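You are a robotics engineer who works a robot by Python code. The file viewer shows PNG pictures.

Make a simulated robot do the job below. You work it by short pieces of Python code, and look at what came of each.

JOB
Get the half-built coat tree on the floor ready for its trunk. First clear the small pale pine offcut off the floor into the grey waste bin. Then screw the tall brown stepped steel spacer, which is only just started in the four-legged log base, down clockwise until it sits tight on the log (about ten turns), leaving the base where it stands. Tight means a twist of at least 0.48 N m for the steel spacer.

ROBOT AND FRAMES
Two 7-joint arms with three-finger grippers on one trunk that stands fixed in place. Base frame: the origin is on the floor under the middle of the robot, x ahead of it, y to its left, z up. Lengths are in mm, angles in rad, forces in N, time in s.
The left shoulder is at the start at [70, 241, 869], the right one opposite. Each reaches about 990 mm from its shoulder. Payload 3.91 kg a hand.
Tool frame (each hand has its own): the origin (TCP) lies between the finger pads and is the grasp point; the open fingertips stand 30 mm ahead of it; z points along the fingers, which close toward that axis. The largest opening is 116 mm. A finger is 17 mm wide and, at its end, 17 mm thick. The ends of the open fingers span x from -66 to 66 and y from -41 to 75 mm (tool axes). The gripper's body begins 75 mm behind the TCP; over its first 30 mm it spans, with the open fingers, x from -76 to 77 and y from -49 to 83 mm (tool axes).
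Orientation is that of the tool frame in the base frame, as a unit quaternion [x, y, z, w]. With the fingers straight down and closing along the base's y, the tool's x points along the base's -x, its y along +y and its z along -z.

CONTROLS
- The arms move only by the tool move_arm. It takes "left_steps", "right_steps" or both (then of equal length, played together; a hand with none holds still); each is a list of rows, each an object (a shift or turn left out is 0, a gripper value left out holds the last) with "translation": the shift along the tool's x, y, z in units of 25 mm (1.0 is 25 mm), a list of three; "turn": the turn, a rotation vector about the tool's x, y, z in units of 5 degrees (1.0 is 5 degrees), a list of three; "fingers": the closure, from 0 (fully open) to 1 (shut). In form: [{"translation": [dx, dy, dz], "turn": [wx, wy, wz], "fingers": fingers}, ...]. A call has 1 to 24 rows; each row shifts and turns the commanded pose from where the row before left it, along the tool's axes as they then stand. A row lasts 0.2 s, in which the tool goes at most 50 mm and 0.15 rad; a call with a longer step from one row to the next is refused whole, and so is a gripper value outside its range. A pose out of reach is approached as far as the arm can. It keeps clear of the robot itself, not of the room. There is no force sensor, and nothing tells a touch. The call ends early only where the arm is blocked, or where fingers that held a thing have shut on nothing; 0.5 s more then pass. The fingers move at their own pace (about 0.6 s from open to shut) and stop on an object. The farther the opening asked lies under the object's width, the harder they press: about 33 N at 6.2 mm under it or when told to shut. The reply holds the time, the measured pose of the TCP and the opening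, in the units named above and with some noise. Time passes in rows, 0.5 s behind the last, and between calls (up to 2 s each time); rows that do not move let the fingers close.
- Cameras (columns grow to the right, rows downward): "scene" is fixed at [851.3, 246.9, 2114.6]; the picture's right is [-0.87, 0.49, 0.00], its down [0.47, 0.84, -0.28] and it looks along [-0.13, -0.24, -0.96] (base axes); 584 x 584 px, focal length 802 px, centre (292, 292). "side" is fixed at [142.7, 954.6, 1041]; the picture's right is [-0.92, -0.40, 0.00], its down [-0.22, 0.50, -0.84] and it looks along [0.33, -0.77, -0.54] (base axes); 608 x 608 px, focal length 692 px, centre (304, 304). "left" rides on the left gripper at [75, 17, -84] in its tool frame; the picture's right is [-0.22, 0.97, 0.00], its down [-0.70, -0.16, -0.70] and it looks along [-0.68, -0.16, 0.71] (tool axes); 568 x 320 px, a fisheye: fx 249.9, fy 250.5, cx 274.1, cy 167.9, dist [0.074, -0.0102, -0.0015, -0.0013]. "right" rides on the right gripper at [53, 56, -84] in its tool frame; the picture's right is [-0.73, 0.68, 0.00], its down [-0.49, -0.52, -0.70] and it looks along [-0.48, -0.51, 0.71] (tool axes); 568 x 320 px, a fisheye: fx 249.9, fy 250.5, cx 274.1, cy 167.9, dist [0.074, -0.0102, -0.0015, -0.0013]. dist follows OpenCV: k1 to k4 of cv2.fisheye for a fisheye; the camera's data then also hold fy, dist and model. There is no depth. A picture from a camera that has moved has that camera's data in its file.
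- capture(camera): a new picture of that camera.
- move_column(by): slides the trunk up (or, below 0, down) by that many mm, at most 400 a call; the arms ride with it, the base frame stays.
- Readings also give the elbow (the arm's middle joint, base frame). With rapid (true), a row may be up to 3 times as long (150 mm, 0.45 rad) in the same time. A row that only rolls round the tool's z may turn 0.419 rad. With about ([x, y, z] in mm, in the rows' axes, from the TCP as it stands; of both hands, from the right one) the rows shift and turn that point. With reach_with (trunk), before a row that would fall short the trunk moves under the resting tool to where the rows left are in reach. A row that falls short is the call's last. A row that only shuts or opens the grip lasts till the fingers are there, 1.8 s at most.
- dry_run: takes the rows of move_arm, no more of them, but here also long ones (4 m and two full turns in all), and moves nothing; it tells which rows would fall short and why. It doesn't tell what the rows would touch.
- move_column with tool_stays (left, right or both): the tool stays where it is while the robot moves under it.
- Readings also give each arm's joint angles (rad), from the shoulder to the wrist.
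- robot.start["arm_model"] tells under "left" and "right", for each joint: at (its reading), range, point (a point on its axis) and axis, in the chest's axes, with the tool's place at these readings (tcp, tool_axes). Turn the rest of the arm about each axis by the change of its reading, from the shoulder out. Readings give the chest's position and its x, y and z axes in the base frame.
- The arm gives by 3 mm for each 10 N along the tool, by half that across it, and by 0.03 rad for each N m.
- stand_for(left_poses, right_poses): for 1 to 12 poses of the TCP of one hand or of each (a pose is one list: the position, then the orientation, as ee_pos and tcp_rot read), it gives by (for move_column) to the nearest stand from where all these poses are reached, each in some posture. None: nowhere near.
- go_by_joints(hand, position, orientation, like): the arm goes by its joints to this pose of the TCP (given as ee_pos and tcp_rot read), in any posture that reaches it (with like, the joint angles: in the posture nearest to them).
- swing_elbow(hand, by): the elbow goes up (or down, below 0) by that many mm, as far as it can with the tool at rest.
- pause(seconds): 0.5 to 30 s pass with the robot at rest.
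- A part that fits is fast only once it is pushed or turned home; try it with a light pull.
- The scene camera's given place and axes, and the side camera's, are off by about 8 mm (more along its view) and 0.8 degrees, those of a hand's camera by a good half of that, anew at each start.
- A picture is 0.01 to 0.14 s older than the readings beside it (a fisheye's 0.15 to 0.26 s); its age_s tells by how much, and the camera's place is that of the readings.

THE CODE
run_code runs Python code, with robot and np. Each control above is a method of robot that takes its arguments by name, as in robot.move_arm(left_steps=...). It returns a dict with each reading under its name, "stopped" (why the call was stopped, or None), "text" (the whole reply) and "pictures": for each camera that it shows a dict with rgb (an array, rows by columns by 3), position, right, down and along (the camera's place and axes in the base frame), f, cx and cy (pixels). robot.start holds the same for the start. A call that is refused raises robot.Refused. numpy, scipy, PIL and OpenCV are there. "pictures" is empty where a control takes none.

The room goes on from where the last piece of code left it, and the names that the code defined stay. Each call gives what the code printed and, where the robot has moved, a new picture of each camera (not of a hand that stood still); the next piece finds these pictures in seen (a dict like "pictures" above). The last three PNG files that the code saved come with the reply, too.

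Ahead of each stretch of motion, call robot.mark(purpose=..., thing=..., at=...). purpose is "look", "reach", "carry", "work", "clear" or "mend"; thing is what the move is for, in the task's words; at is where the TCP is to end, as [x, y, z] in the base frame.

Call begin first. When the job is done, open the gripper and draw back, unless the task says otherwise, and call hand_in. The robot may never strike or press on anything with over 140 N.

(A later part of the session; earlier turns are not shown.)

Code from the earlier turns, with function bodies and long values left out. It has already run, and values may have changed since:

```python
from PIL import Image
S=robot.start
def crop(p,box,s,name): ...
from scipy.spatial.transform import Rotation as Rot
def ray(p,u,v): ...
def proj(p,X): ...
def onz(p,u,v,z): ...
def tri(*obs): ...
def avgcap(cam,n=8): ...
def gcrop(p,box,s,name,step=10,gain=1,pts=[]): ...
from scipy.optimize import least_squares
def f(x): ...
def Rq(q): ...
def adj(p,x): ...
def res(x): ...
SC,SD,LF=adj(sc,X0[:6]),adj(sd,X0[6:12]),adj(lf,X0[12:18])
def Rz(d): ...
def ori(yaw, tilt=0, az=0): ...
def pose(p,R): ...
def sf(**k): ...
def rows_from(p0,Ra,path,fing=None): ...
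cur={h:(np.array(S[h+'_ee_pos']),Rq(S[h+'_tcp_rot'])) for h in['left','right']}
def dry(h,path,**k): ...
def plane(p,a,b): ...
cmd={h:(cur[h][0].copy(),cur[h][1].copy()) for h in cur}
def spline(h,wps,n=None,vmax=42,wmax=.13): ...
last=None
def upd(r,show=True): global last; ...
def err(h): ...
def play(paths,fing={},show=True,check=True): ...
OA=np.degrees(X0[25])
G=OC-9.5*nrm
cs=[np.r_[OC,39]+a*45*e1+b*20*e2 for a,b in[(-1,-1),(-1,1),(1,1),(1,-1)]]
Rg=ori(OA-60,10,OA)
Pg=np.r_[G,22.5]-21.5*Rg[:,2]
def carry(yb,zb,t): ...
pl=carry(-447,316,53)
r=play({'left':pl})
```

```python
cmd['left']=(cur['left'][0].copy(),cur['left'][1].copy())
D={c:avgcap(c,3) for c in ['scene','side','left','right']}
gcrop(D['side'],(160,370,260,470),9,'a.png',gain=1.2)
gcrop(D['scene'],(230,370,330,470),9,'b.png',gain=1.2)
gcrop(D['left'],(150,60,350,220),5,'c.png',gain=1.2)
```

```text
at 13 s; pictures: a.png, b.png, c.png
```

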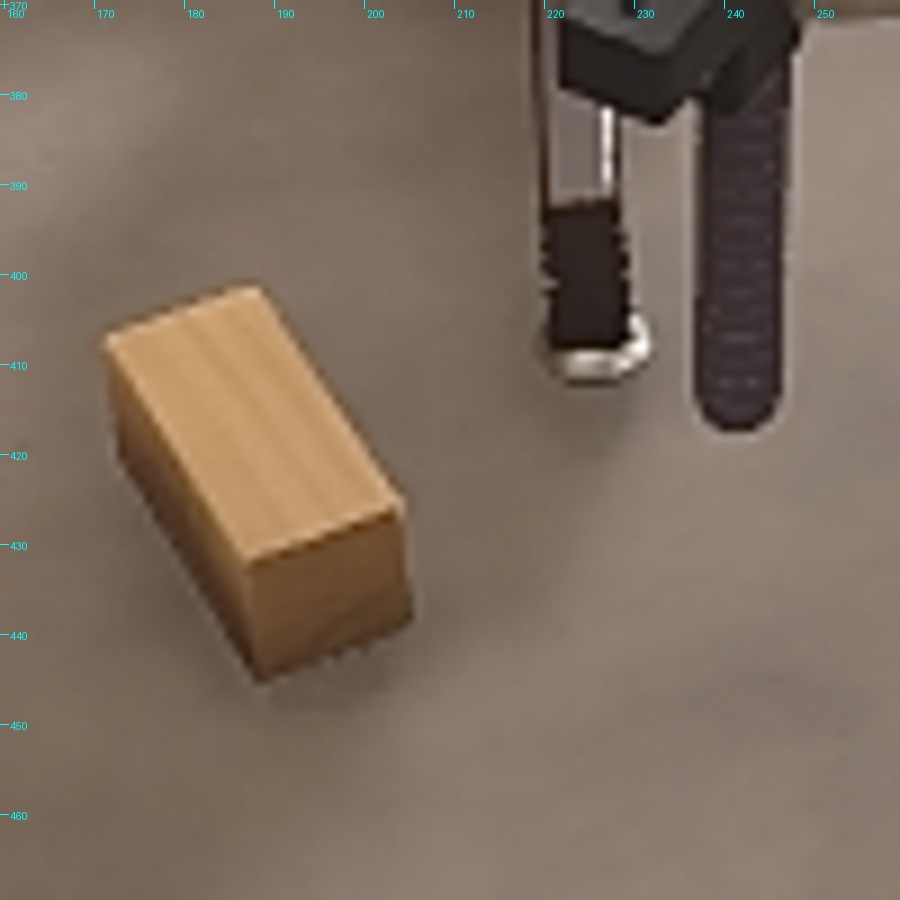

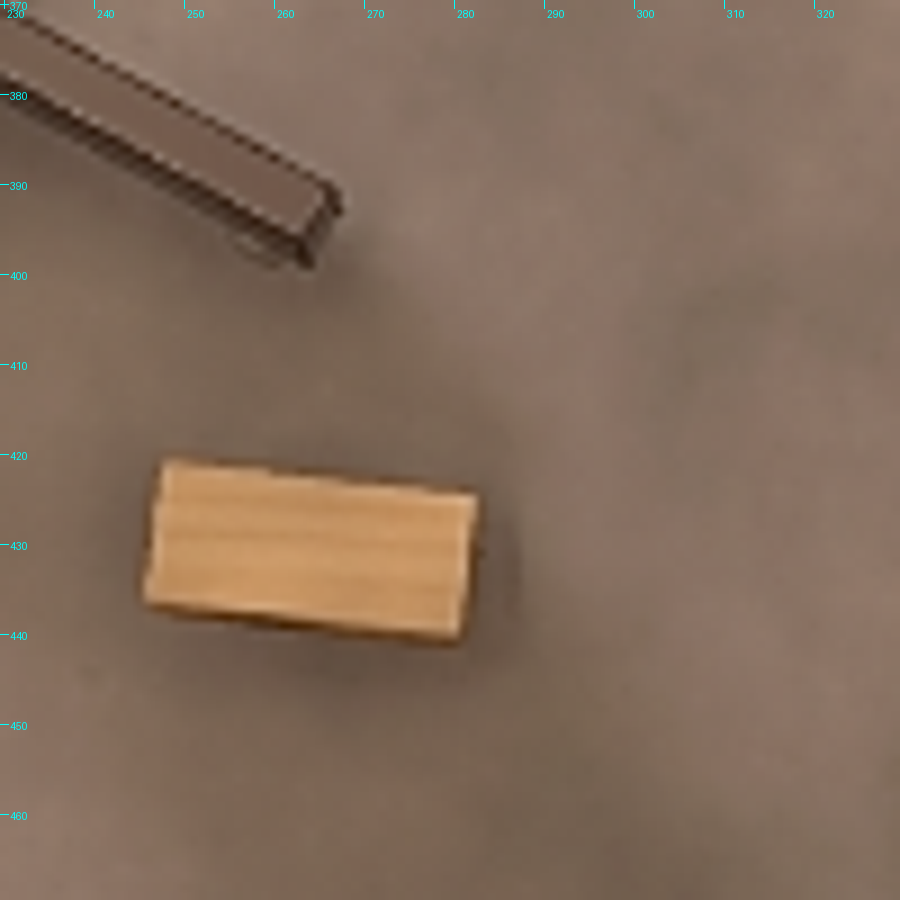

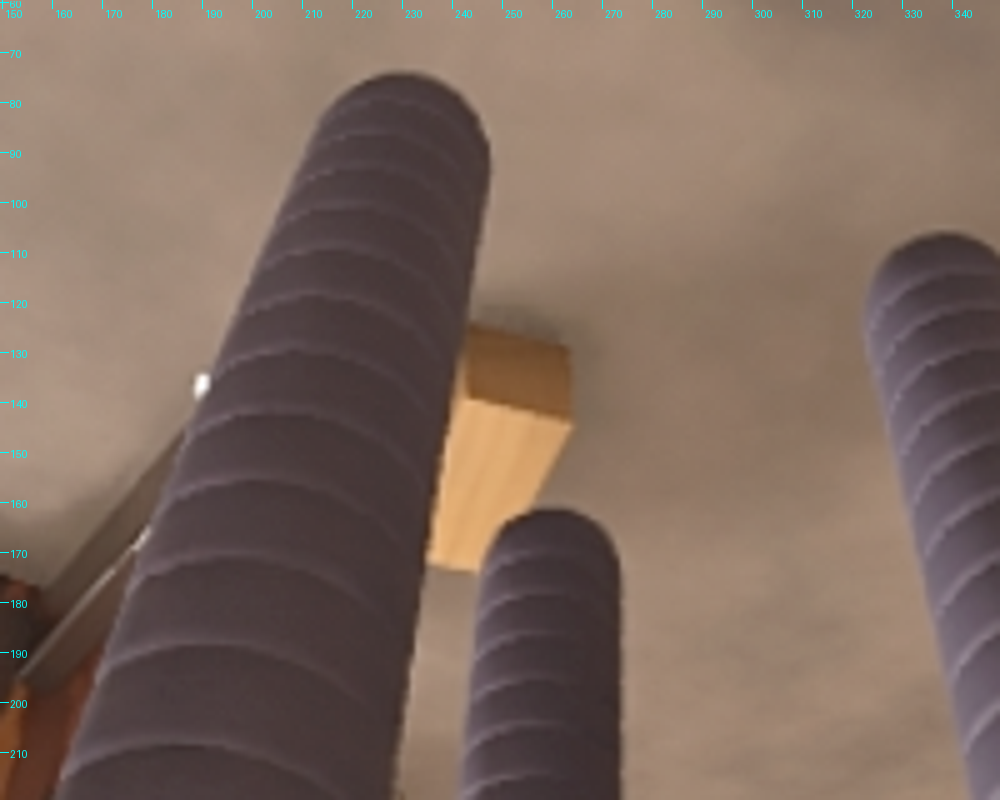

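```python
oc2=[[(SC,247.5,420.5),(SD,188,401.3)],[(SC,282.5,424.5),(SD,204.7,425.5)],[(SC,280.7,440.5),(SD,187,432)],[(SC,245.5,436.3),(SD,171,407.3)]]
C2=[]
for o in oc2:
    X,e=tri(*o);C2.append(X);print(X,e)
C2=np.array(C2);OC2=C2.mean(0)[:2];d=C2[0]+C2[3]-C2[1]-C2[2];OA2=np.degrees(np.arctan2(d[1],d[0]));print(OC2,OA2)
print(onz(D['left'],264,144.5,39),'leg end',tri((SC,264,393),(SD,223.7,392)))
for dz in(0,50,100,150,200,250):
    for t in(0,10,20,30,40,50,60):
        s=dry('left',[([OC2[0]-60,OC2[1]+40,150+dz],ori(0,t,OA2)),([OC2[0],OC2[1],35+dz],ori(0,t,OA2))])
        if s.startswith('every'): print(dz,t);break
    else: print(dz,s[:140])
```

```text
[834.631 -18.433  37.399] [0.2, 0.2]
[761.574  35.428  38.594] [0.2, 0.2]
[785.362  67.93   39.081] [0.8, 0.8]
[858.314  13.739  37.488] [0.3, 0.3]
[809.97   24.666] -36.502428142654836
[790.632  65.891  39.   ] leg end (array([764.16 , -55.411,  59.101]), [0.6, 0.6])
0 left hand would fall short: row 2 (row 2: the arm is stretched; short by 104.0 mm and 0.0 rad; the last pose is in reach with the trunk move
50 left hand would fall short: row 2 (row 2: the arm is stretched; short by 67.0 mm and 0.0 rad; the last pose is in reach with the trunk moved
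100 left hand would fall short: row 2 (row 2: the arm is stretched; short by 30.0 mm and 0.0 rad; the last pose is in reach with the trunk moved
150 40
200 30
250 20
at 13 s; pictures: scene, side
```

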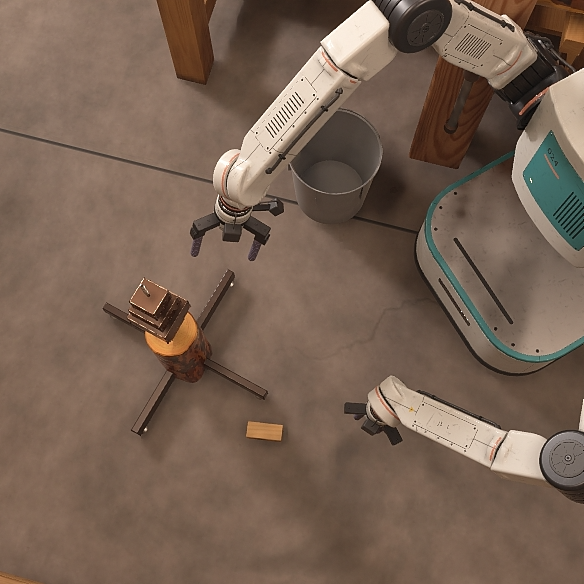

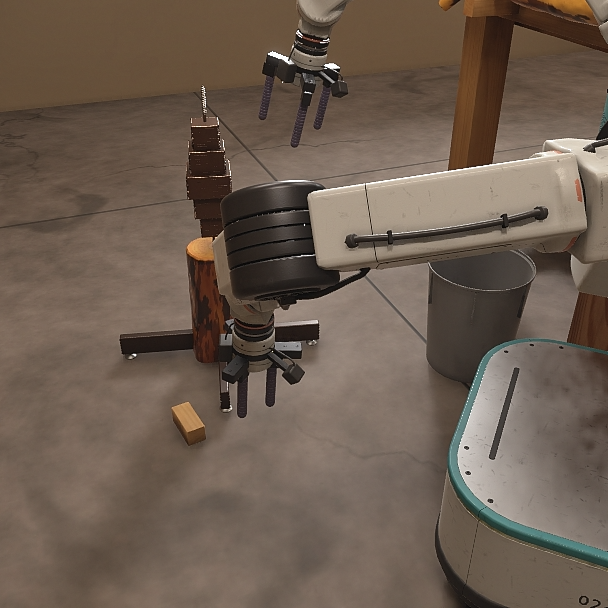

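```python
import os
print(sorted(os.listdir('.')))
def toolcam(p,pos,R):
    q=dict(p);q['position']=R.T@(p['position']-pos)
    for k in('right','down','along'): q[k]=R.T@p[k]
    return q
def worldcam(q,pos,R):
    p=dict(q);p['position']=R@q['position']+pos
    for k in('right','down','along'): p[k]=R@q[k]
    return p
LT=toolcam(D['left'],*cur['left']);print(LT['position'])
FD=[np.array([0,1,0.]),np.array([.866,-.5,0]),np.array([-.866,-.5,0])]
for Rr in(66.5,59.65,42,37,31.85): print(Rr,[proj(LT,f*Rr+[0,0,21.5]).round(1) for f in FD],proj(LT,FD[2]*Rr+[0,0,-60]).round(1))
pc=worldcam(LT,np.array([626.4,275.1,42.2]),Rq([0.092,0.992,0.07,0.049]))
print([proj(pc,c).round() for c in cs],[proj(pc,c*[1,1,0]).round() for c in cs])
```

```text
['.link', '.mark', '.new', '.shown', 'a.png', 'b.png', 'c.png', 'now.json', 'pics', 'printed.txt']
[ 75.041  17.519 -84.654]
66.5 [array([397.9, 110.6]), array([168.1,  43.2]), array([245.5, 205.7])] [236.1 327.7]
59.65 [array([385.6, 112.4]), array([180.1,  53. ]), array([247.6, 200. ])] [238.4 325.5]
42 [array([352.9, 117.5]), array([210.3,  78. ]), array([253.7, 183.4])] [245.4 319. ]
37 [array([343.5, 119.1]), array([218.5,  84.9]), array([255.6, 178.2])] [247.7 316.8]
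31.85 [array([333.7, 120.7]), array([226.8,  91.8]), array([257.7, 172.6])] [250.3 314.3]
[array([180., 187.]), array([183., 123.]), array([368., 148.]), array([334., 196.])] [array([186., 138.]), array([191.,  79.]), array([342., 106.]), array([317., 152.])]
at 13 s; pictures: none, as the robot has not moved
```

```python
print(sorted(os.listdir('pics')))
```

```text
['000_left.json', '000_left.png', '000_right.json', '000_right.png', '000_scene.json', '000_scene.png', '000_side.json', '000_side.png', '001_left.json', '001_left.png', '001_right.json', '001_right.png', '001_scene.json', '001_scene.png', '001_side.json', '001_side.png', '002_side.json', '002_side.png', '003_scene.json', '003_scene.png', '004_scene.json', '004_scene.png', '005_scene.json', '005_scene.png', '006_scene.json', '006_scene.png', '007_side.json', '007_side.png', '008_side.json', '008_side.png', '009_side.json', '009_side.png', '010_side.json', '010_side.png', '011_left.json', '011_left.png', '012_left.json', '012_left.png', '013_left.json', '013_left.png', '014_left.json', '014_left.png', '015_right.json', '015_right.png', '016_right.json', '016_right.png', '017_right.json', '017_right.png', '018_right.json', '018_right.png', '019_side.json', '019_side.png', '037_left.json', '037_left.png', '037_right.json', '037_right.png', '037_scene.json', '037_scene.png', '037_side.json', '037_side.png', '064_left.json', '064_left.png', '064_right.json', '064_right.png', '064_scene.json', '064_scene.png', '064_side.json', '064_side.png', '125_left.json', '125_left.png', '125_right.json', '125_right.png', '125_scene.json', '125_scene.png', '125_side.json', '125_side.png', '198_left.json', '198_left.png', '198_right.json', '198_right.png', '198_scene.json', '198_scene.png', '198_side.json', '198_side.png',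 '201_left.json', '201_left.png', '201_right.json', '201_right.png', '201_scene.json', '201_scene.png', '201_side.json', '201_side.png', '202_scene.json', '202_scene.png', '203_scene.json', '203_scene.png', '204_scene.json', '204_scene.png', '205_side.json', '205_side.png', '206_side.json', '206_side.png', '207_side.json', '207_side.png', '208_left.json', '208_left.png', '209_left.json', '209_left.png', '210_left.json', '210_left.png', '211_right.json', '211_right.png', '212_right.json', '212_right.png', '213_right.json', '213_right.png', '217_left.json', '217_left.png', '217_right.json', '217_right.png', '217_scene.json', '217_scene.png', '217_side.json', '217_side.png', '218_scene.json', '218_scene.png', '219_scene.json', '219_scene.png', '220_scene.json', '220_scene.png', '221_scene.json', '221_scene.png', '222_side.json', '222_side.png', '223_side.json', '223_side.png', '224_side.json', '224_side.png', '225_side.json', '225_side.png', '226_right.json', '226_right.png', '227_right.json', '227_right.png', '228_right.json', '228_right.png', '229_right.json', '229_right.png', '236_left.json', '236_left.png', '236_right.json', '236_right.png', '236_scene.json', '236_scene.png', '236_side.json', '236_side.png', '239_left.json', '239_left.png', '239_right.json', '239_right.png', '239_scene.json', '239_scene.png', '239_side.json', '239_side.png', '240_scene.json', '240_scene.png', '241_scene.json', '241_scene.png', '242_scene.json', '242_scene.png', '243_side.json', '243_side.png', '244_side.json', '244_side.png', '245_side.json', '245_side.png', '246_left.json', '246_left.png', '247_left.json', '247_left.png', '248_left.json', '248_left.png', '249_right.json', '249_right.png', '250_right.json', '250_right.png', '251_right.json', '251_right.png', '285_left.json', '285_left.png',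 '285_right.json', '285_right.png', '285_scene.json', '285_scene.png', '285_side.json', '285_side.png']
at 13 s; pictures: none, as the robot has not moved
```

```python
ld=lambda n:{'rgb':np.array(Image.open('pics/'+n+'.png').convert('RGB'))}
gcrop(ld('236_left'),(160,40,400,230),4,'a.png',gain=1.6)
gcrop(ld('236_side'),(155,490,255,580),9,'b.png',gain=1.4)
gcrop(ld('217_side'),(155,490,255,580),9,'c.png',gain=1.4)
```

```text
at 13 s; pictures: a.png, b.png, c.png
```

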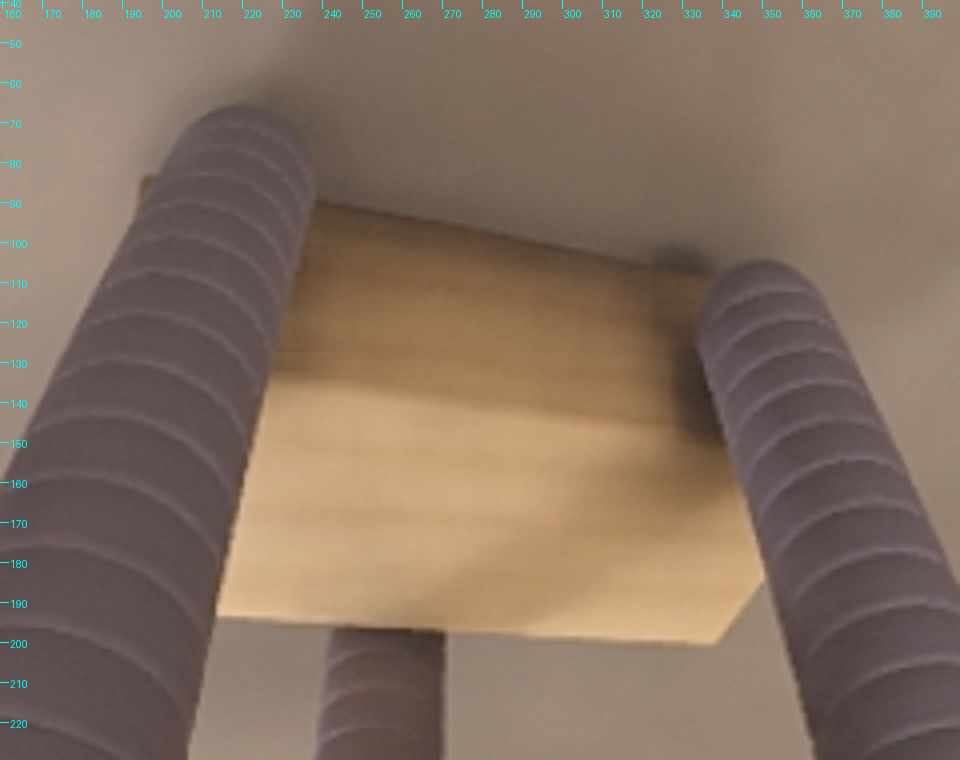

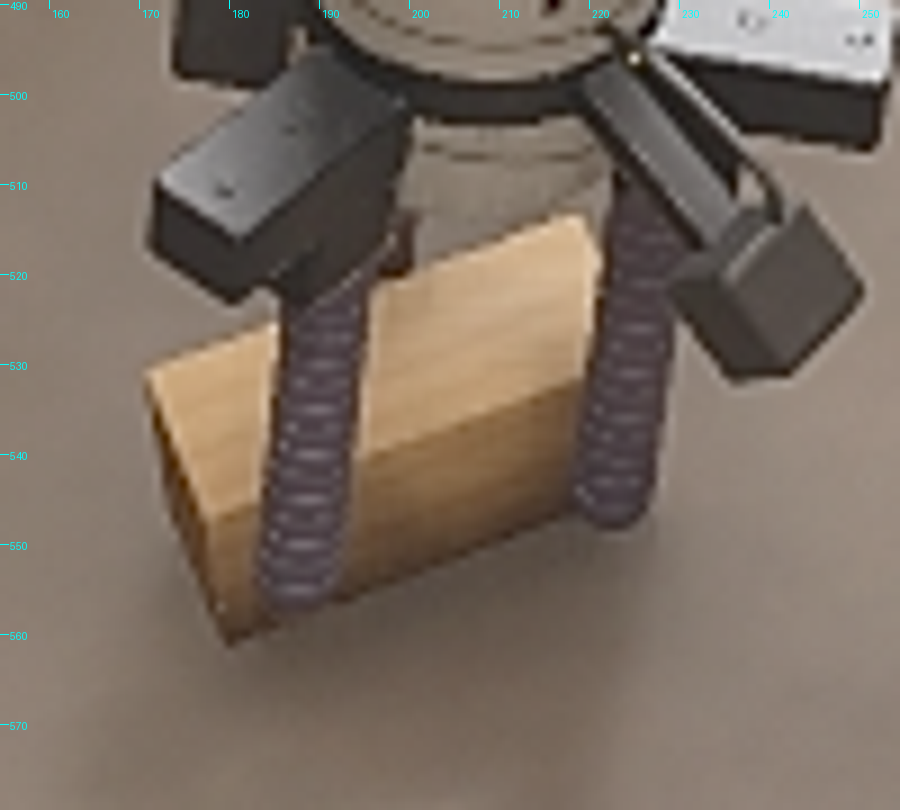

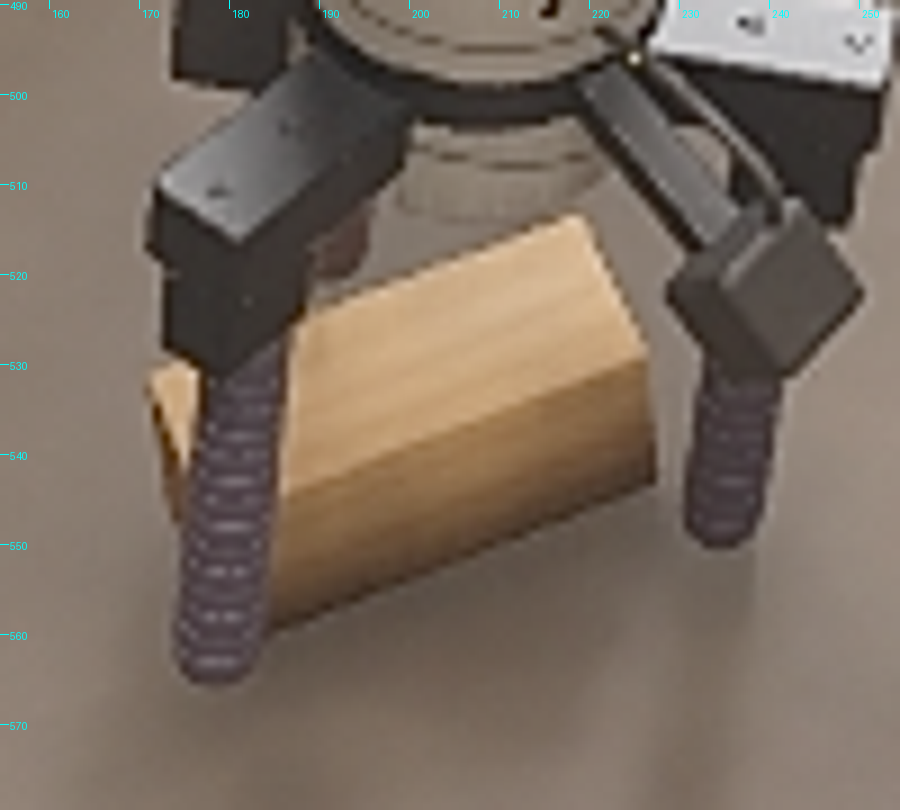

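```python
AM=S['arm_model']
def fk(h,q,full=False):
    m=AM[h];R=np.eye(3);t=np.zeros(3);pts=[]
    for i in range(7):
        a=np.array(m['axis'][i]);a/=np.linalg.norm(a);p=np.array(m['point'][i]);pts.append(R@p+t)
        Ri=Rot.from_rotvec(a*(q[i]-m['at'][i])).as_matrix();t=t+R@(p-Ri@p);R=R@Ri
    Rc=np.array(last['chest axes']).T;c=np.array(last['chest position'])
    P=Rc@(R@np.array(m['tcp'])+t)+c;Q=Rc@R@np.array(m['tool_axes']).T
    return (P,Q,[Rc@p+c for p in pts]) if full else (P,Q)
def ik(h,P,Q,q0,fix=None):
    def f(q):
        p,R=fk(h,q);r=list(p-P)+list(300*Rot.from_matrix(R@Q.T).as_rotvec())+list(.3*(q-q0))
        if fix: r.append(300*(q[fix[0]]-fix[1]))
        return r
    return least_squares(f,q0).x
q=np.array(last['right_joint angles']);print(fk('right',q)[0],cur['right'][0])
qr=ik('right',*fk('right',q),q,(1,-.10));print(qr,fk('right',qr,True)[2])
f1=np.array([np.cos(np.radians(OA2)),np.sin(np.radians(OA2)),0])
Rg=ori(OA2-90,48,OA2);Pg=np.r_[OC2,16.5]+15*f1-Rg@[0,-16.4,21.5];print(Pg)
Pp=Pg-50*Rg[:,2]+[0,0,215]
pl=spline('left',[(Pp,Rg)]);print(len(pl),Pp)
print(robot.dry_run(left_steps=rows_from(*cmd['left'],pl+[(Pg+[0,0,200],Rg),(Pg+[10,0,195],Rg)]))['text'])
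```

```text
[ 697.66  -287.98   610.696] [ 700.6 -289.8  607.5]
[ 2.473 -0.1   -0.206  1.6    0.564 -0.779 -0.66 ] [array([  70.037, -164.487,  773.511]), array([  70.053, -240.387,  773.619]), array([ 138.645, -229.189,  860.243]), array([ 323.933, -209.757, 1043.195]), array([ 439.801, -232.529,  991.374]), array([ 641.838, -287.344,  828.67 ]), array([ 655.478, -287.459,  775.386])]
[818.005  18.72   43.074]
20 [788.137  40.823 291.53 ]
every row is in reach
at 13 s; pictures: scene, side
```

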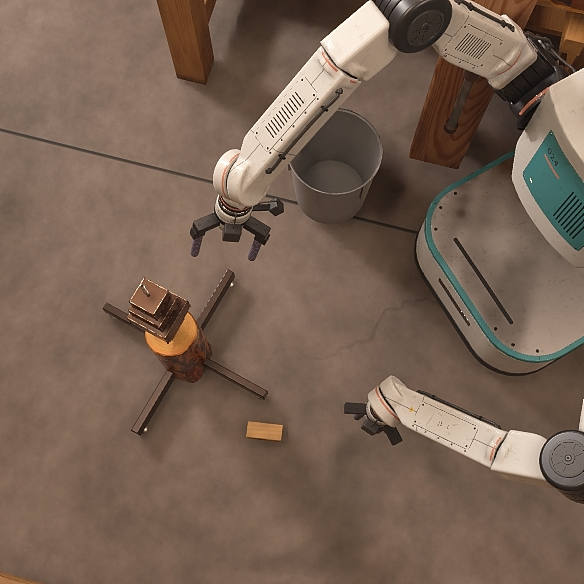

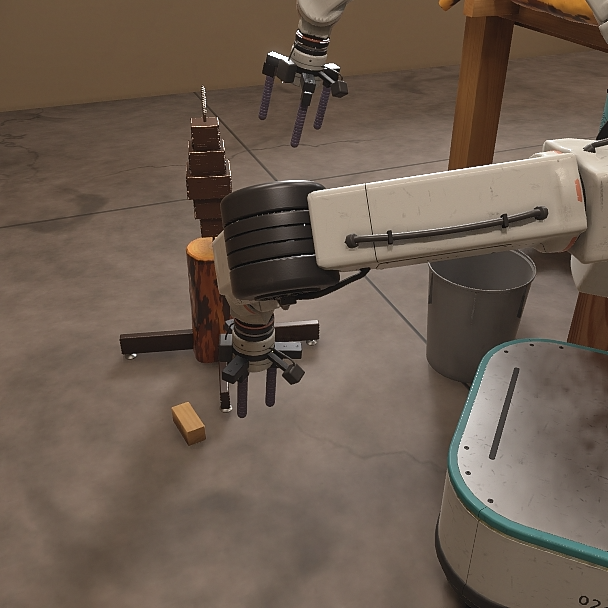

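```python
robot.mark(purpose='mend',thing='pine offcut',at=[float(v) for v in Pg])
r=play({'left':pl},{'left':[1-74/116]*len(pl)},show=False)
if r and not r['stopped']:
    try:
        r=robot.go_by_joints(hand='right',position=r['right_ee_pos'],orientation=r['right_tcp_rot'],like=[float(v) for v in qr]);upd(r)
    except robot.Refused as e: print('REF',e)
```

```text
left err [-1.337  0.477  0.37 ] [0.005 0.001 0.   ] open 73.8
time: 19.2
left_ee_pos: [786.8, 41.6, 292.4]
left_tcp_rot: [0.816, 0.411, 0.184, 0.363]
left_opening: 73.8
left_joint angles: [1.401, 0.332, 0.925, 1.145, -2.697, -0.161, -0.096]
left_elbow: [420.7, 339.9, 693.8]
right_ee_pos: [700.5, -288.8, 605.7]
right_tcp_rot: [-0.257, 0.958, -0.032, 0.12]
right_opening: 115.9
right_joint angles: [2.477, -0.077, -0.187, 1.6, 0.52, -0.768, -0.635]
right_elbow: [323.3, -218.7, 1044.1]
trunk travel left (down, up): [-310.0, 530.0]
chest position: [3.8, 0.3, 773.4]
chest axes: [[1.0, 0.0, -0.0048], [0.0, 1.0, 0.0], [0.0048, 0.0, 1.0]]
at 19 s; pictures: scene, left, side
```

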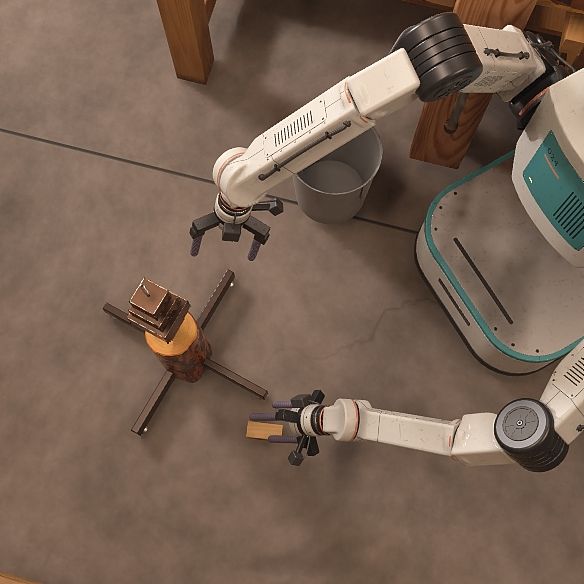

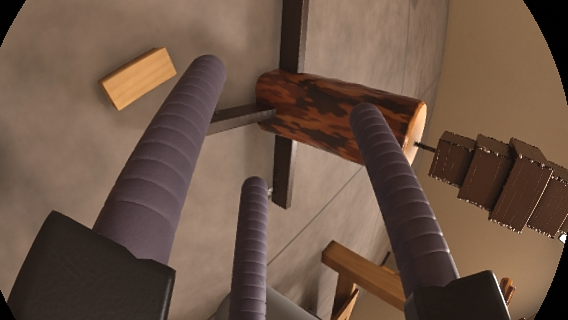

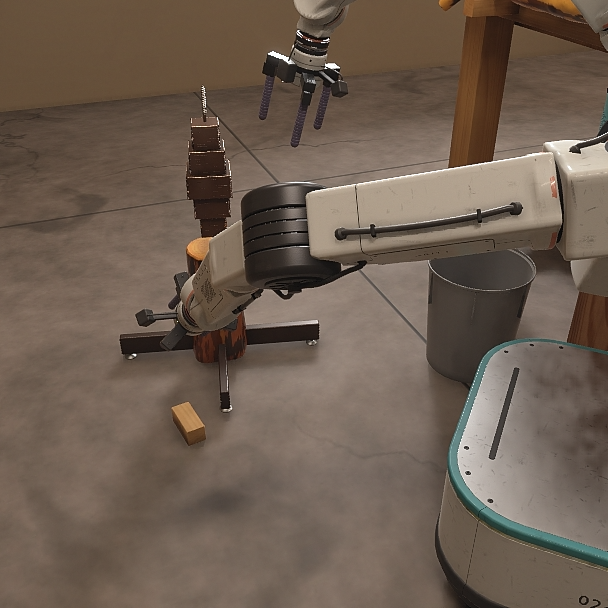

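```python
E={c:avgcap(c,4) for c in ['left']};poseE={h:cur[h] for h in cur}
r=robot.move_column(by=-200);upd(r)
for h in cmd:
    cmd[h]=(cmd[h][0]+[0,0,-200],cmd[h][1]);print(h,err(h))
p=avgcap('left',2)
f2=np.array([-f1[1],f1[0],0])
cs2=[np.r_[OC2,z]+a*45*f1+b*20*f2 for a,b in[(-1,-1),(-1,1),(1,1),(1,-1)] for z in(0,38.5)]
gcrop(p,(100,20,400,260),3,'a.png',step=20,pts=[proj(p,c) for c in cs2])
```

```text
time: 22.2
left_ee_pos: [787.7, 41.5, 91.7]
left_tcp_rot: [0.816, 0.411, 0.184, 0.363]
left_opening: 73.8
left_joint angles: [1.403, 0.328, 0.923, 1.143, -2.693, -0.159, -0.098]
left_elbow: [420.2, 335.0, 493.6]
right_ee_pos: [698.7, -290.9, 407.9]
right_tcp_rot: [-0.256, 0.959, -0.032, 0.12]
right_opening: 115.9
right_joint angles: [2.477, -0.077, -0.19, 1.597, 0.522, -0.771, -0.635]
right_elbow: [321.9, -221.3, 840.8]
trunk travel left (down, up): [-110.0, 730.0]
chest position: [2.8, 0.6, 573.3]
chest axes: [[1.0, 0.0, -0.0049], [0.0, 1.0, 0.0001], [0.0049, -0.0001, 1.0]]
left (array([-0.437,  0.677,  0.17 ]), array([ 0.001, -0.001,  0.   ]))
right (array([-1.3, -0.9,  2.9]), array([ 0.001, -0.005, -0.002]))
at 22 s; pictures: scene, right, left, side, a.png
```

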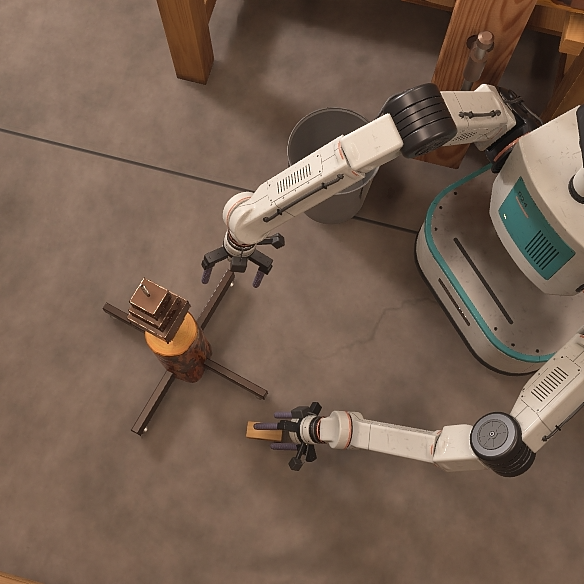

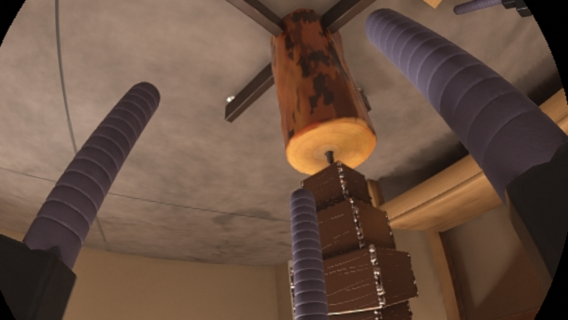

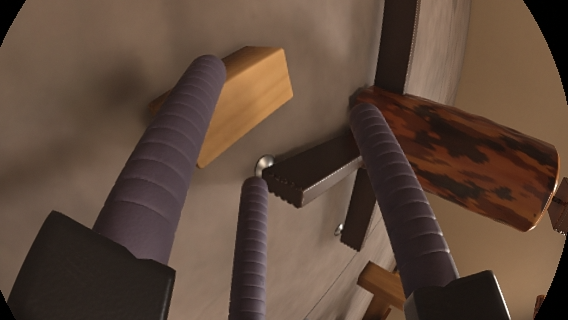

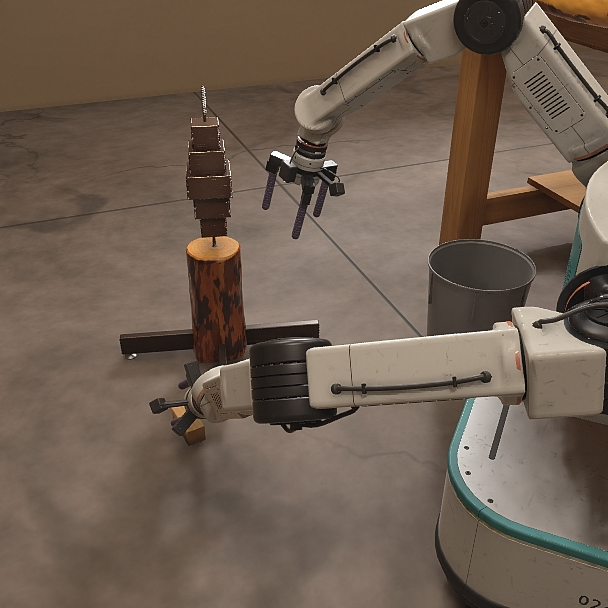

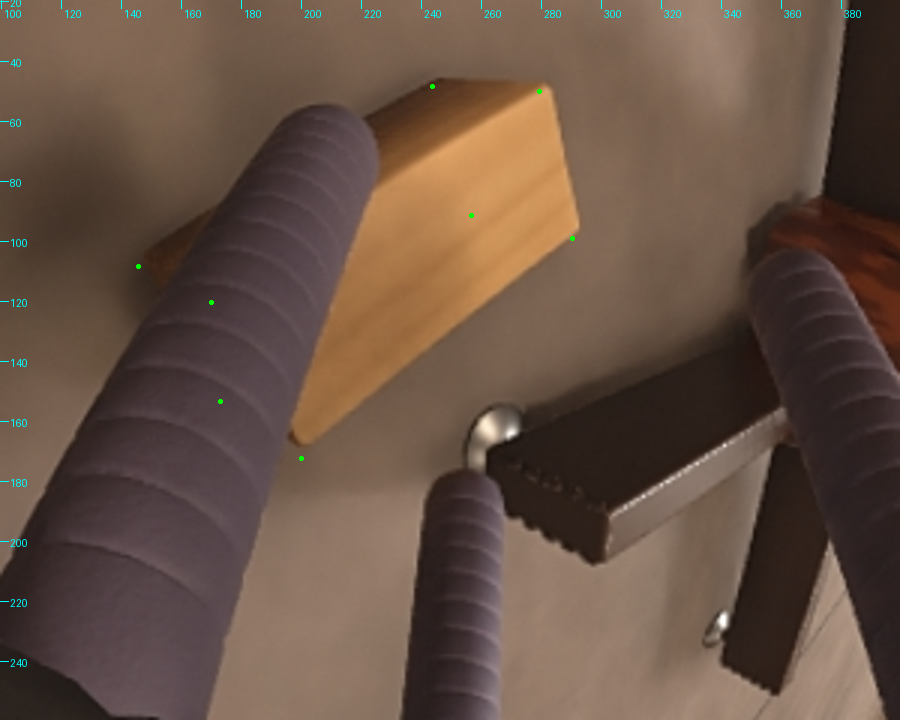

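```python
Fp={c:avgcap(c,4) for c in ['right','side','scene']};poseF={h:cur[h] for h in cur}
Pg2=Pg+1.5*f2+1.0*f1
pl=spline('left',[(Pg2,Rg)],n=5)
r=play({'left':pl},show=False)
if r and not r['stopped']:
    r=robot.move_arm(left_steps=[{'fingers':1-44/116}]);upd(r)
    p=avgcap('left',2);gcrop(p,(130,40,400,260),4,'a.png',step=20,gain=1.3);grip0=p
```

```text
left err [-1.201  0.67  -0.374] [ 0.001 -0.001  0.   ] open 73.8
time: 24.9
left_ee_pos: [818.9, 20.0, 43.0]
left_tcp_rot: [0.816, 0.412, 0.183, 0.362]
left_opening: 47.6
left_joint angles: [1.292, 0.12, 0.82, 0.77, -2.608, 0.03, -0.162]
left_elbow: [419.7, 263.4, 449.6]
right_ee_pos: [698.5, -290.5, 407.5]
right_tcp_rot: [-0.256, 0.959, -0.032, 0.12]
right_opening: 115.9
right_joint angles: [2.477, -0.077, -0.188, 1.599, 0.522, -0.77, -0.635]
right_elbow: [321.7, -216.5, 843.4]
left joints allow a turn about the tool's z of: [2.967, -3.84]
trunk travel left (down, up): [-110.0, 730.0]
chest position: [2.8, 0.4, 573.3]
chest axes: [[1.0, 0.0, -0.005], [0.0, 1.0, 0.0003], [0.005, -0.0003, 1.0]]
at 25 s; pictures: scene, left, side, a.png
```

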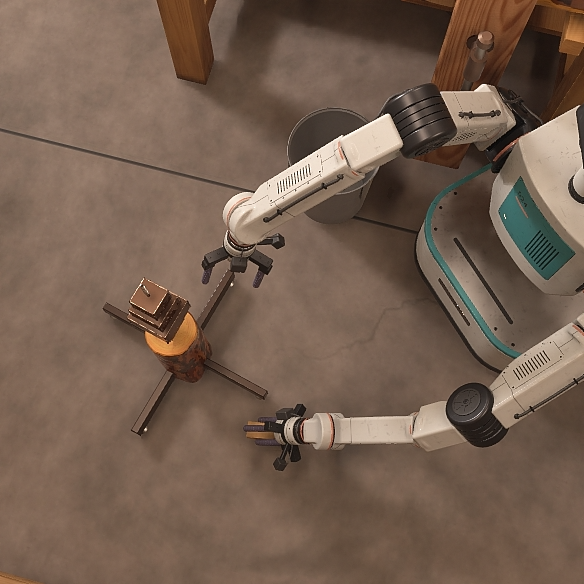

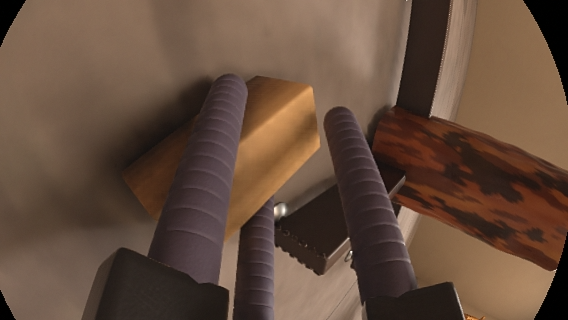

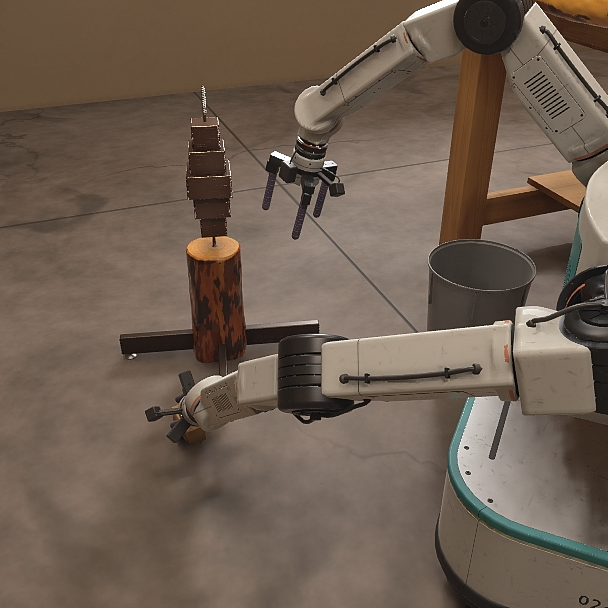

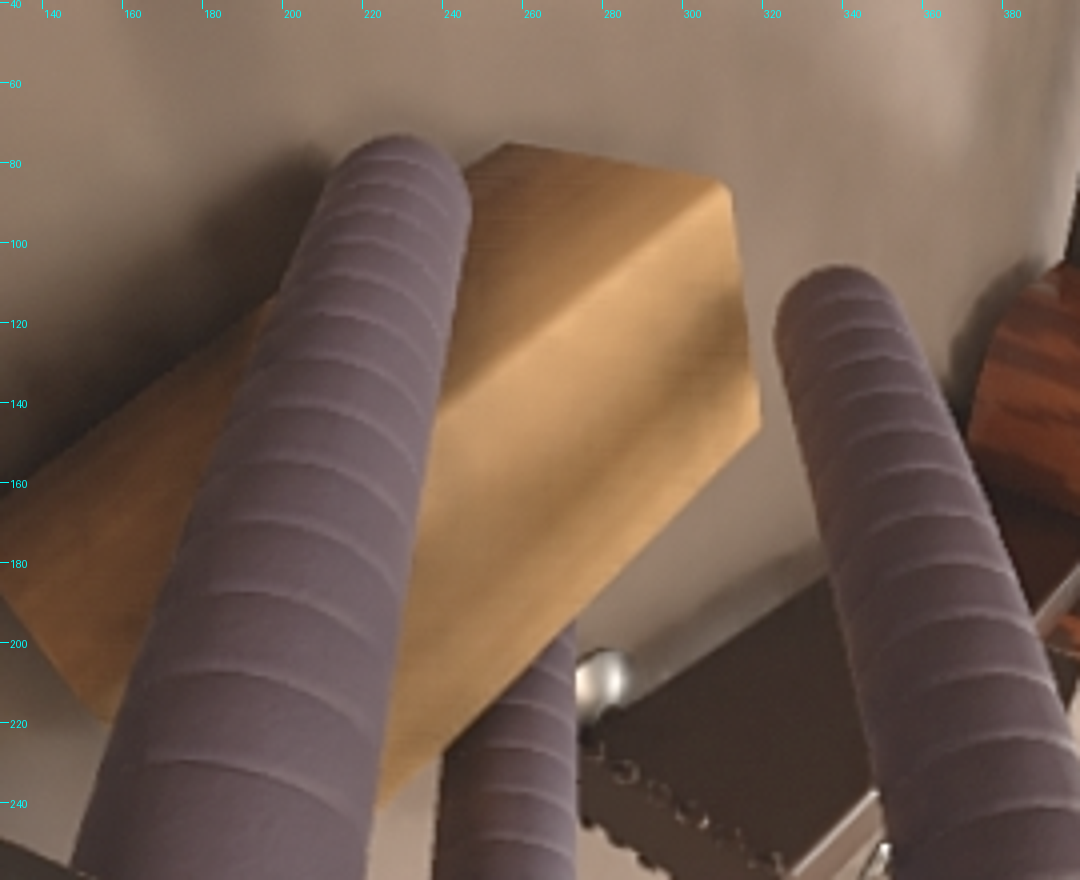

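```python
robot.mark(purpose='carry',thing='pine offcut',at=[316.,-447.,320.])
r=robot.move_column(by=30);upd(r)
for h in cmd: cmd[h]=(cmd[h][0]+[0,0,30],cmd[h][1])
p=avgcap('left',2);gcrop(p,(130,40,400,260),4,'a.png',step=20,gain=1.3)
```

```text
time: 26.0
left_ee_pos: [818.5, 20.4, 72.6]
left_tcp_rot: [0.816, 0.412, 0.183, 0.362]
left_opening: 47.6
left_joint angles: [1.292, 0.122, 0.82, 0.771, -2.611, 0.028, -0.161]
left_elbow: [418.8, 263.7, 478.4]
right_ee_pos: [700.5, -289.9, 435.9]
right_tcp_rot: [-0.256, 0.959, -0.032, 0.12]
right_opening: 115.9
right_joint angles: [2.477, -0.077, -0.19, 1.599, 0.524, -0.771, -0.635]
right_elbow: [321.5, -219.7, 874.2]
trunk travel left (down, up): [-140.0, 700.0]
chest position: [2.8, -1.5, 602.0]
chest axes: [[1.0, 0.0, -0.005], [0.0, 1.0, 0.0003], [0.005, -0.0003, 1.0]]
at 26 s; pictures: scene, right, left, side, a.png
```

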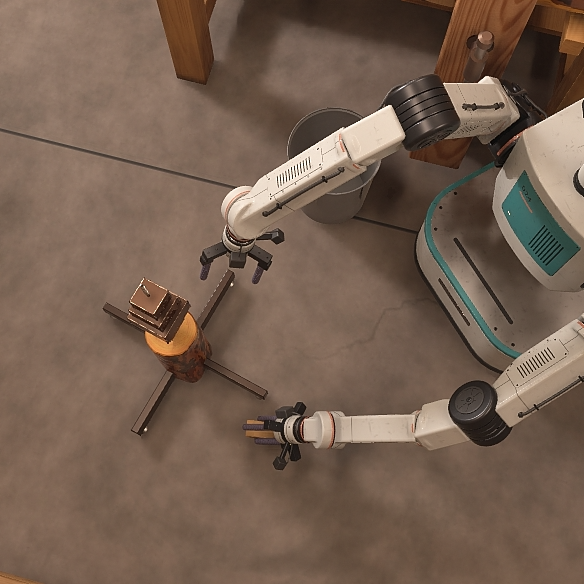

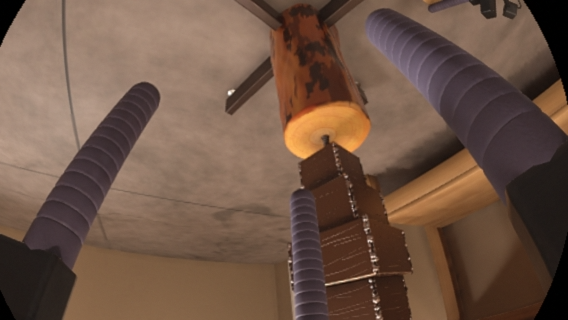

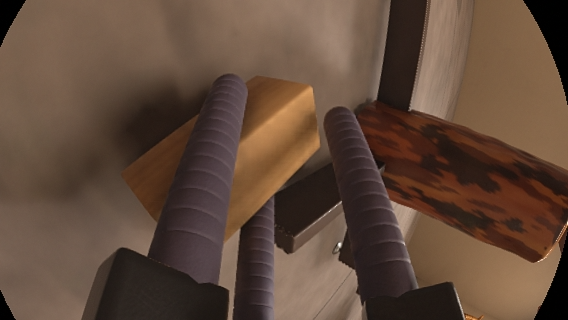

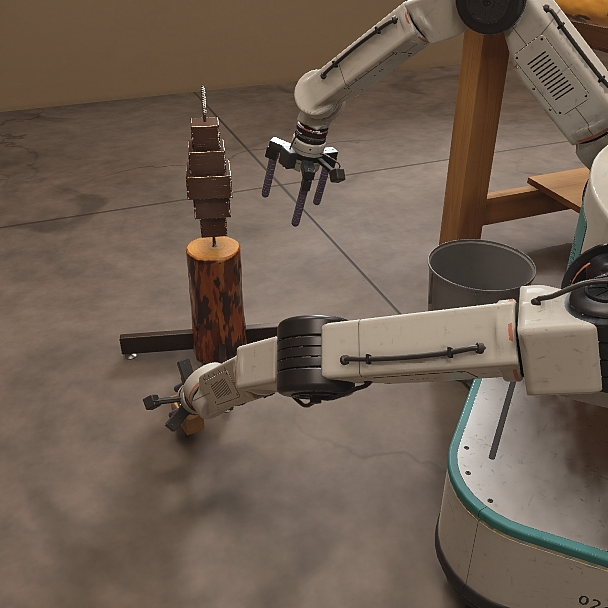

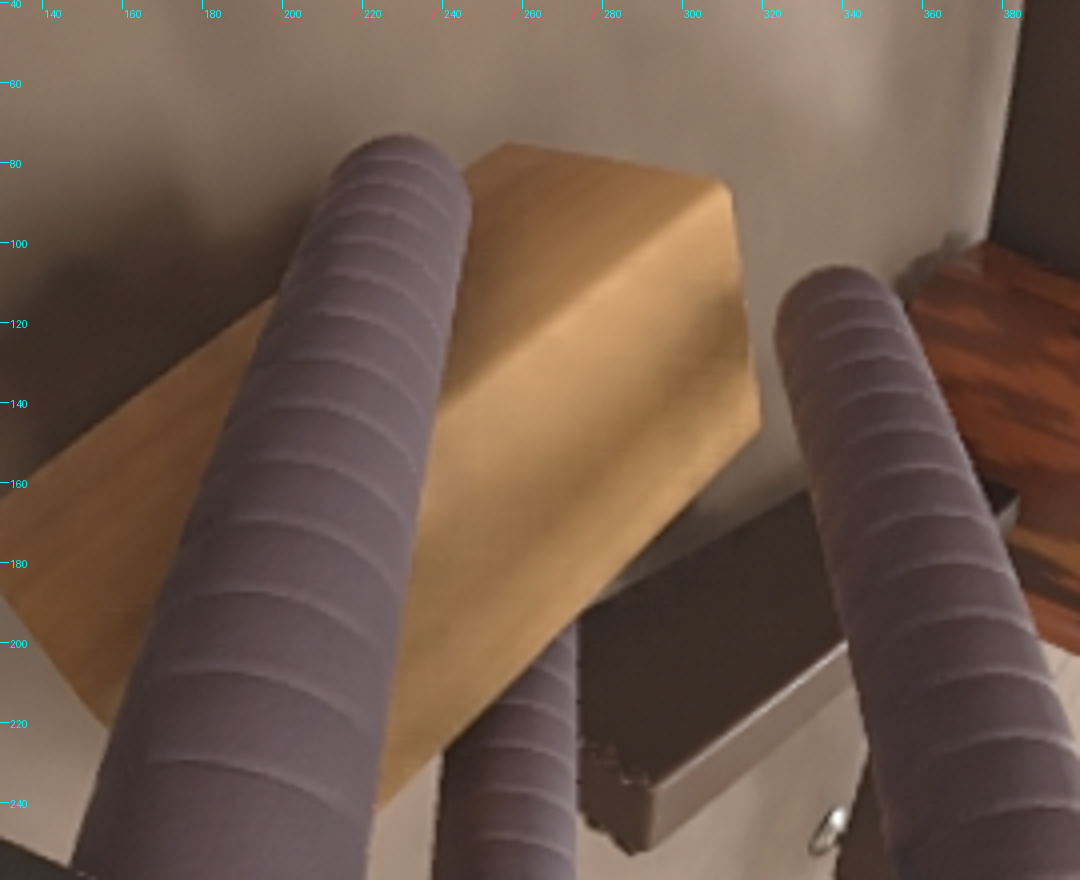

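```python
r=robot.move_column(by=170);upd(r)
for h in cmd: cmd[h]=(cmd[h][0]+[0,0,170],cmd[h][1]);print(err(h))
def carry(yb,zb,t):
    return spline('left',[([640,-50,325],ori(-140,48,-50)),([430,-230,385],ori(-165,52,-75)),([332,-385,368],ori(-178,t,-88)),([316,yb,zb],ori(-180,t,-90))],vmax=40,n=24)
for yb,zb,t in[(-447,318,53),(-455,310,53),(-447,305,53),(-455,297,53)]:
    pl=carry(yb,zb,t);print(yb,zb,t,robot.dry_run(left_steps=rows_from(*cmd['left'],pl))['text'][:200])
print(np.array([p for p,_ in pl]).round())
```

```text
time: 28.7
left_ee_pos: [819.0, 20.2, 242.4]
left_tcp_rot: [0.816, 0.412, 0.184, 0.362]
left_opening: 47.6
left_joint angles: [1.29, 0.119, 0.819, 0.764, -2.569, 0.031, -0.202]
left_elbow: [418.3, 261.7, 650.5]
right_ee_pos: [700.6, -289.9, 607.1]
right_tcp_rot: [-0.256, 0.959, -0.032, 0.12]
right_opening: 115.9
right_joint angles: [2.477, -0.079, -0.19, 1.602, 0.525, -0.768, -0.639]
right_elbow: [322.2, -216.6, 1047.4]
trunk travel left (down, up): [-310.0, 530.0]
chest position: [4.3, -0.0, 772.5]
chest axes: [[1.0, 0.0, -0.005], [0.0, 1.0, 0.0003], [0.005, -0.0003, 1.0]]
(array([-0.701,  0.87 , -0.674]), array([0.003, 0.   , 0.002]))
(array([0.6, 0.1, 2.1]), array([ 0.001, -0.005, -0.002]))
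-447 318 53 every row is in reach
-455 310 53 every row is in reach
-447 305 53 every row is in reach
-455 297 53 left hand would fall short: row 24 (row 24: the arm would meet the robot's body; short by 3.0 mm and 0.0 rad; the last pose is in reach with the trunk moved by -50.0 mm; with reach_with the robot look
[[ 809.   16.  248.]
 [ 786.    9.  259.]
 [ 755.   -2.  274.]
 [ 725.  -12.  288.]
 [ 695.  -24.  302.]
 [ 665.  -37.  315.]
 [ 636.  -52.  326.]
 [ 608.  -68.  337.]
 [ 581.  -86.  347.]
 [ 554. -106.  355.]
 [ 528. -128.  363.]
 [ 502. -151.  369.]
 [ 477. -176.  375.]
 [ 453. -203.  381.]
 [ 429. -231.  385.]
 [ 406. -261.  389.]
 [ 384. -291.  391.]
 [ 364. -321.  390.]
 [ 347. -351.  384.]
 [ 334. -379.  372.]
 [ 325. -405.  352.]
 [ 320. -429.  328.]
 [ 317. -447.  307.]
 [ 316. -455.  297.]]
at 29 s; pictures: scene, right, left, side
```

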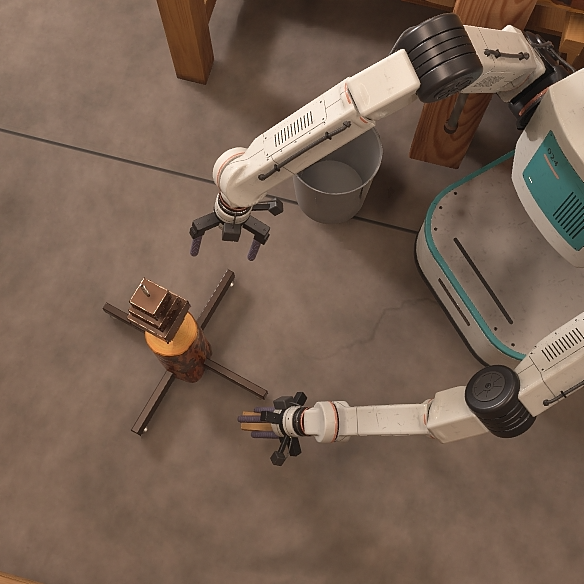

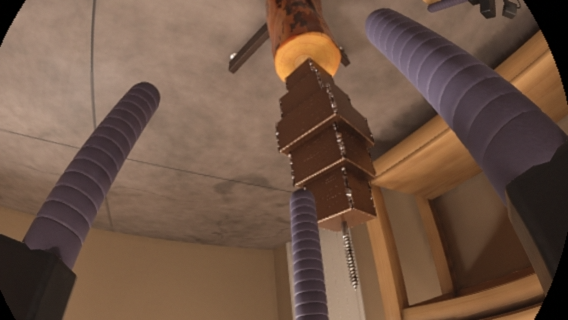

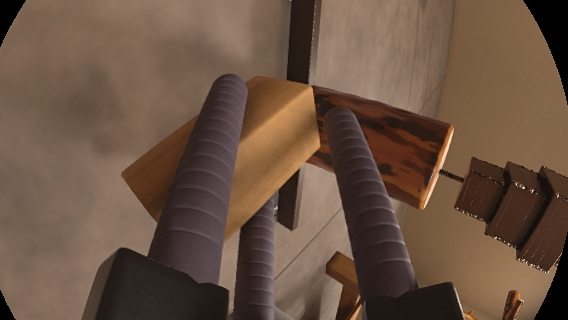

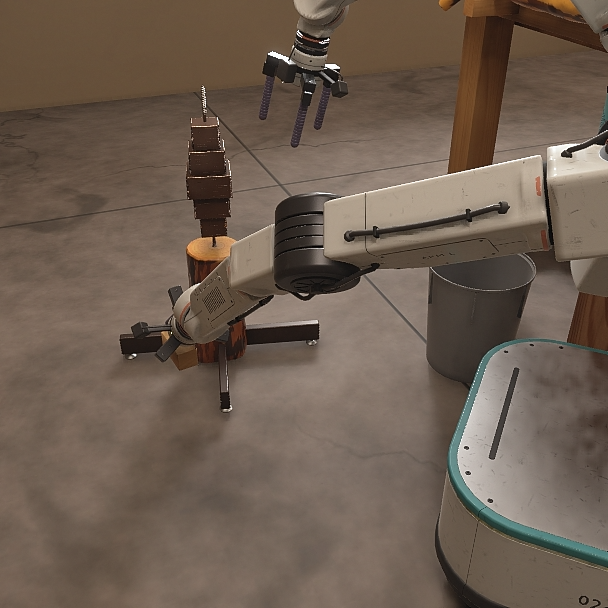

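```python
Gp={c:avgcap(c,4) for c in ['left','right']};poseG={h:cur[h] for h in cur}
pl=carry(-453,310,53)
robot.mark(purpose='carry',thing='pine offcut',at=[316.,-453.,310.])
r=play({'left':pl})
```

```text
time: 34.7
left_ee_pos: [315.1, -453.3, 307.4]
left_tcp_rot: [0.897, 0.002, -0.001, 0.442]
left_opening: 47.6
left_joint angles: [1.042, -0.346, 1.154, 1.243, -2.361, -0.41, -0.902]
left_elbow: [354.2, 88.0, 591.4]
right_ee_pos: [700.5, -290.4, 607.3]
right_tcp_rot: [-0.256, 0.959, -0.032, 0.12]
right_opening: 115.9
right_joint angles: [2.475, -0.08, -0.19, 1.599, 0.525, -0.771, -0.635]
right_elbow: [324.2, -217.0, 1045.3]
left joints allow a turn about the tool's z of: [0.175, -0.873]
trunk travel left (down, up): [-310.0, 530.0]
chest position: [3.4, -0.9, 773.2]
chest axes: [[1.0, 0.0, -0.0039], [0.0, 1.0, 0.0017], [0.0039, -0.0017, 1.0]]
left err [-0.9 -0.3 -2.6] [0.009 0.004 0.003] open 47.6
at 35 s; pictures: scene, left, side
```

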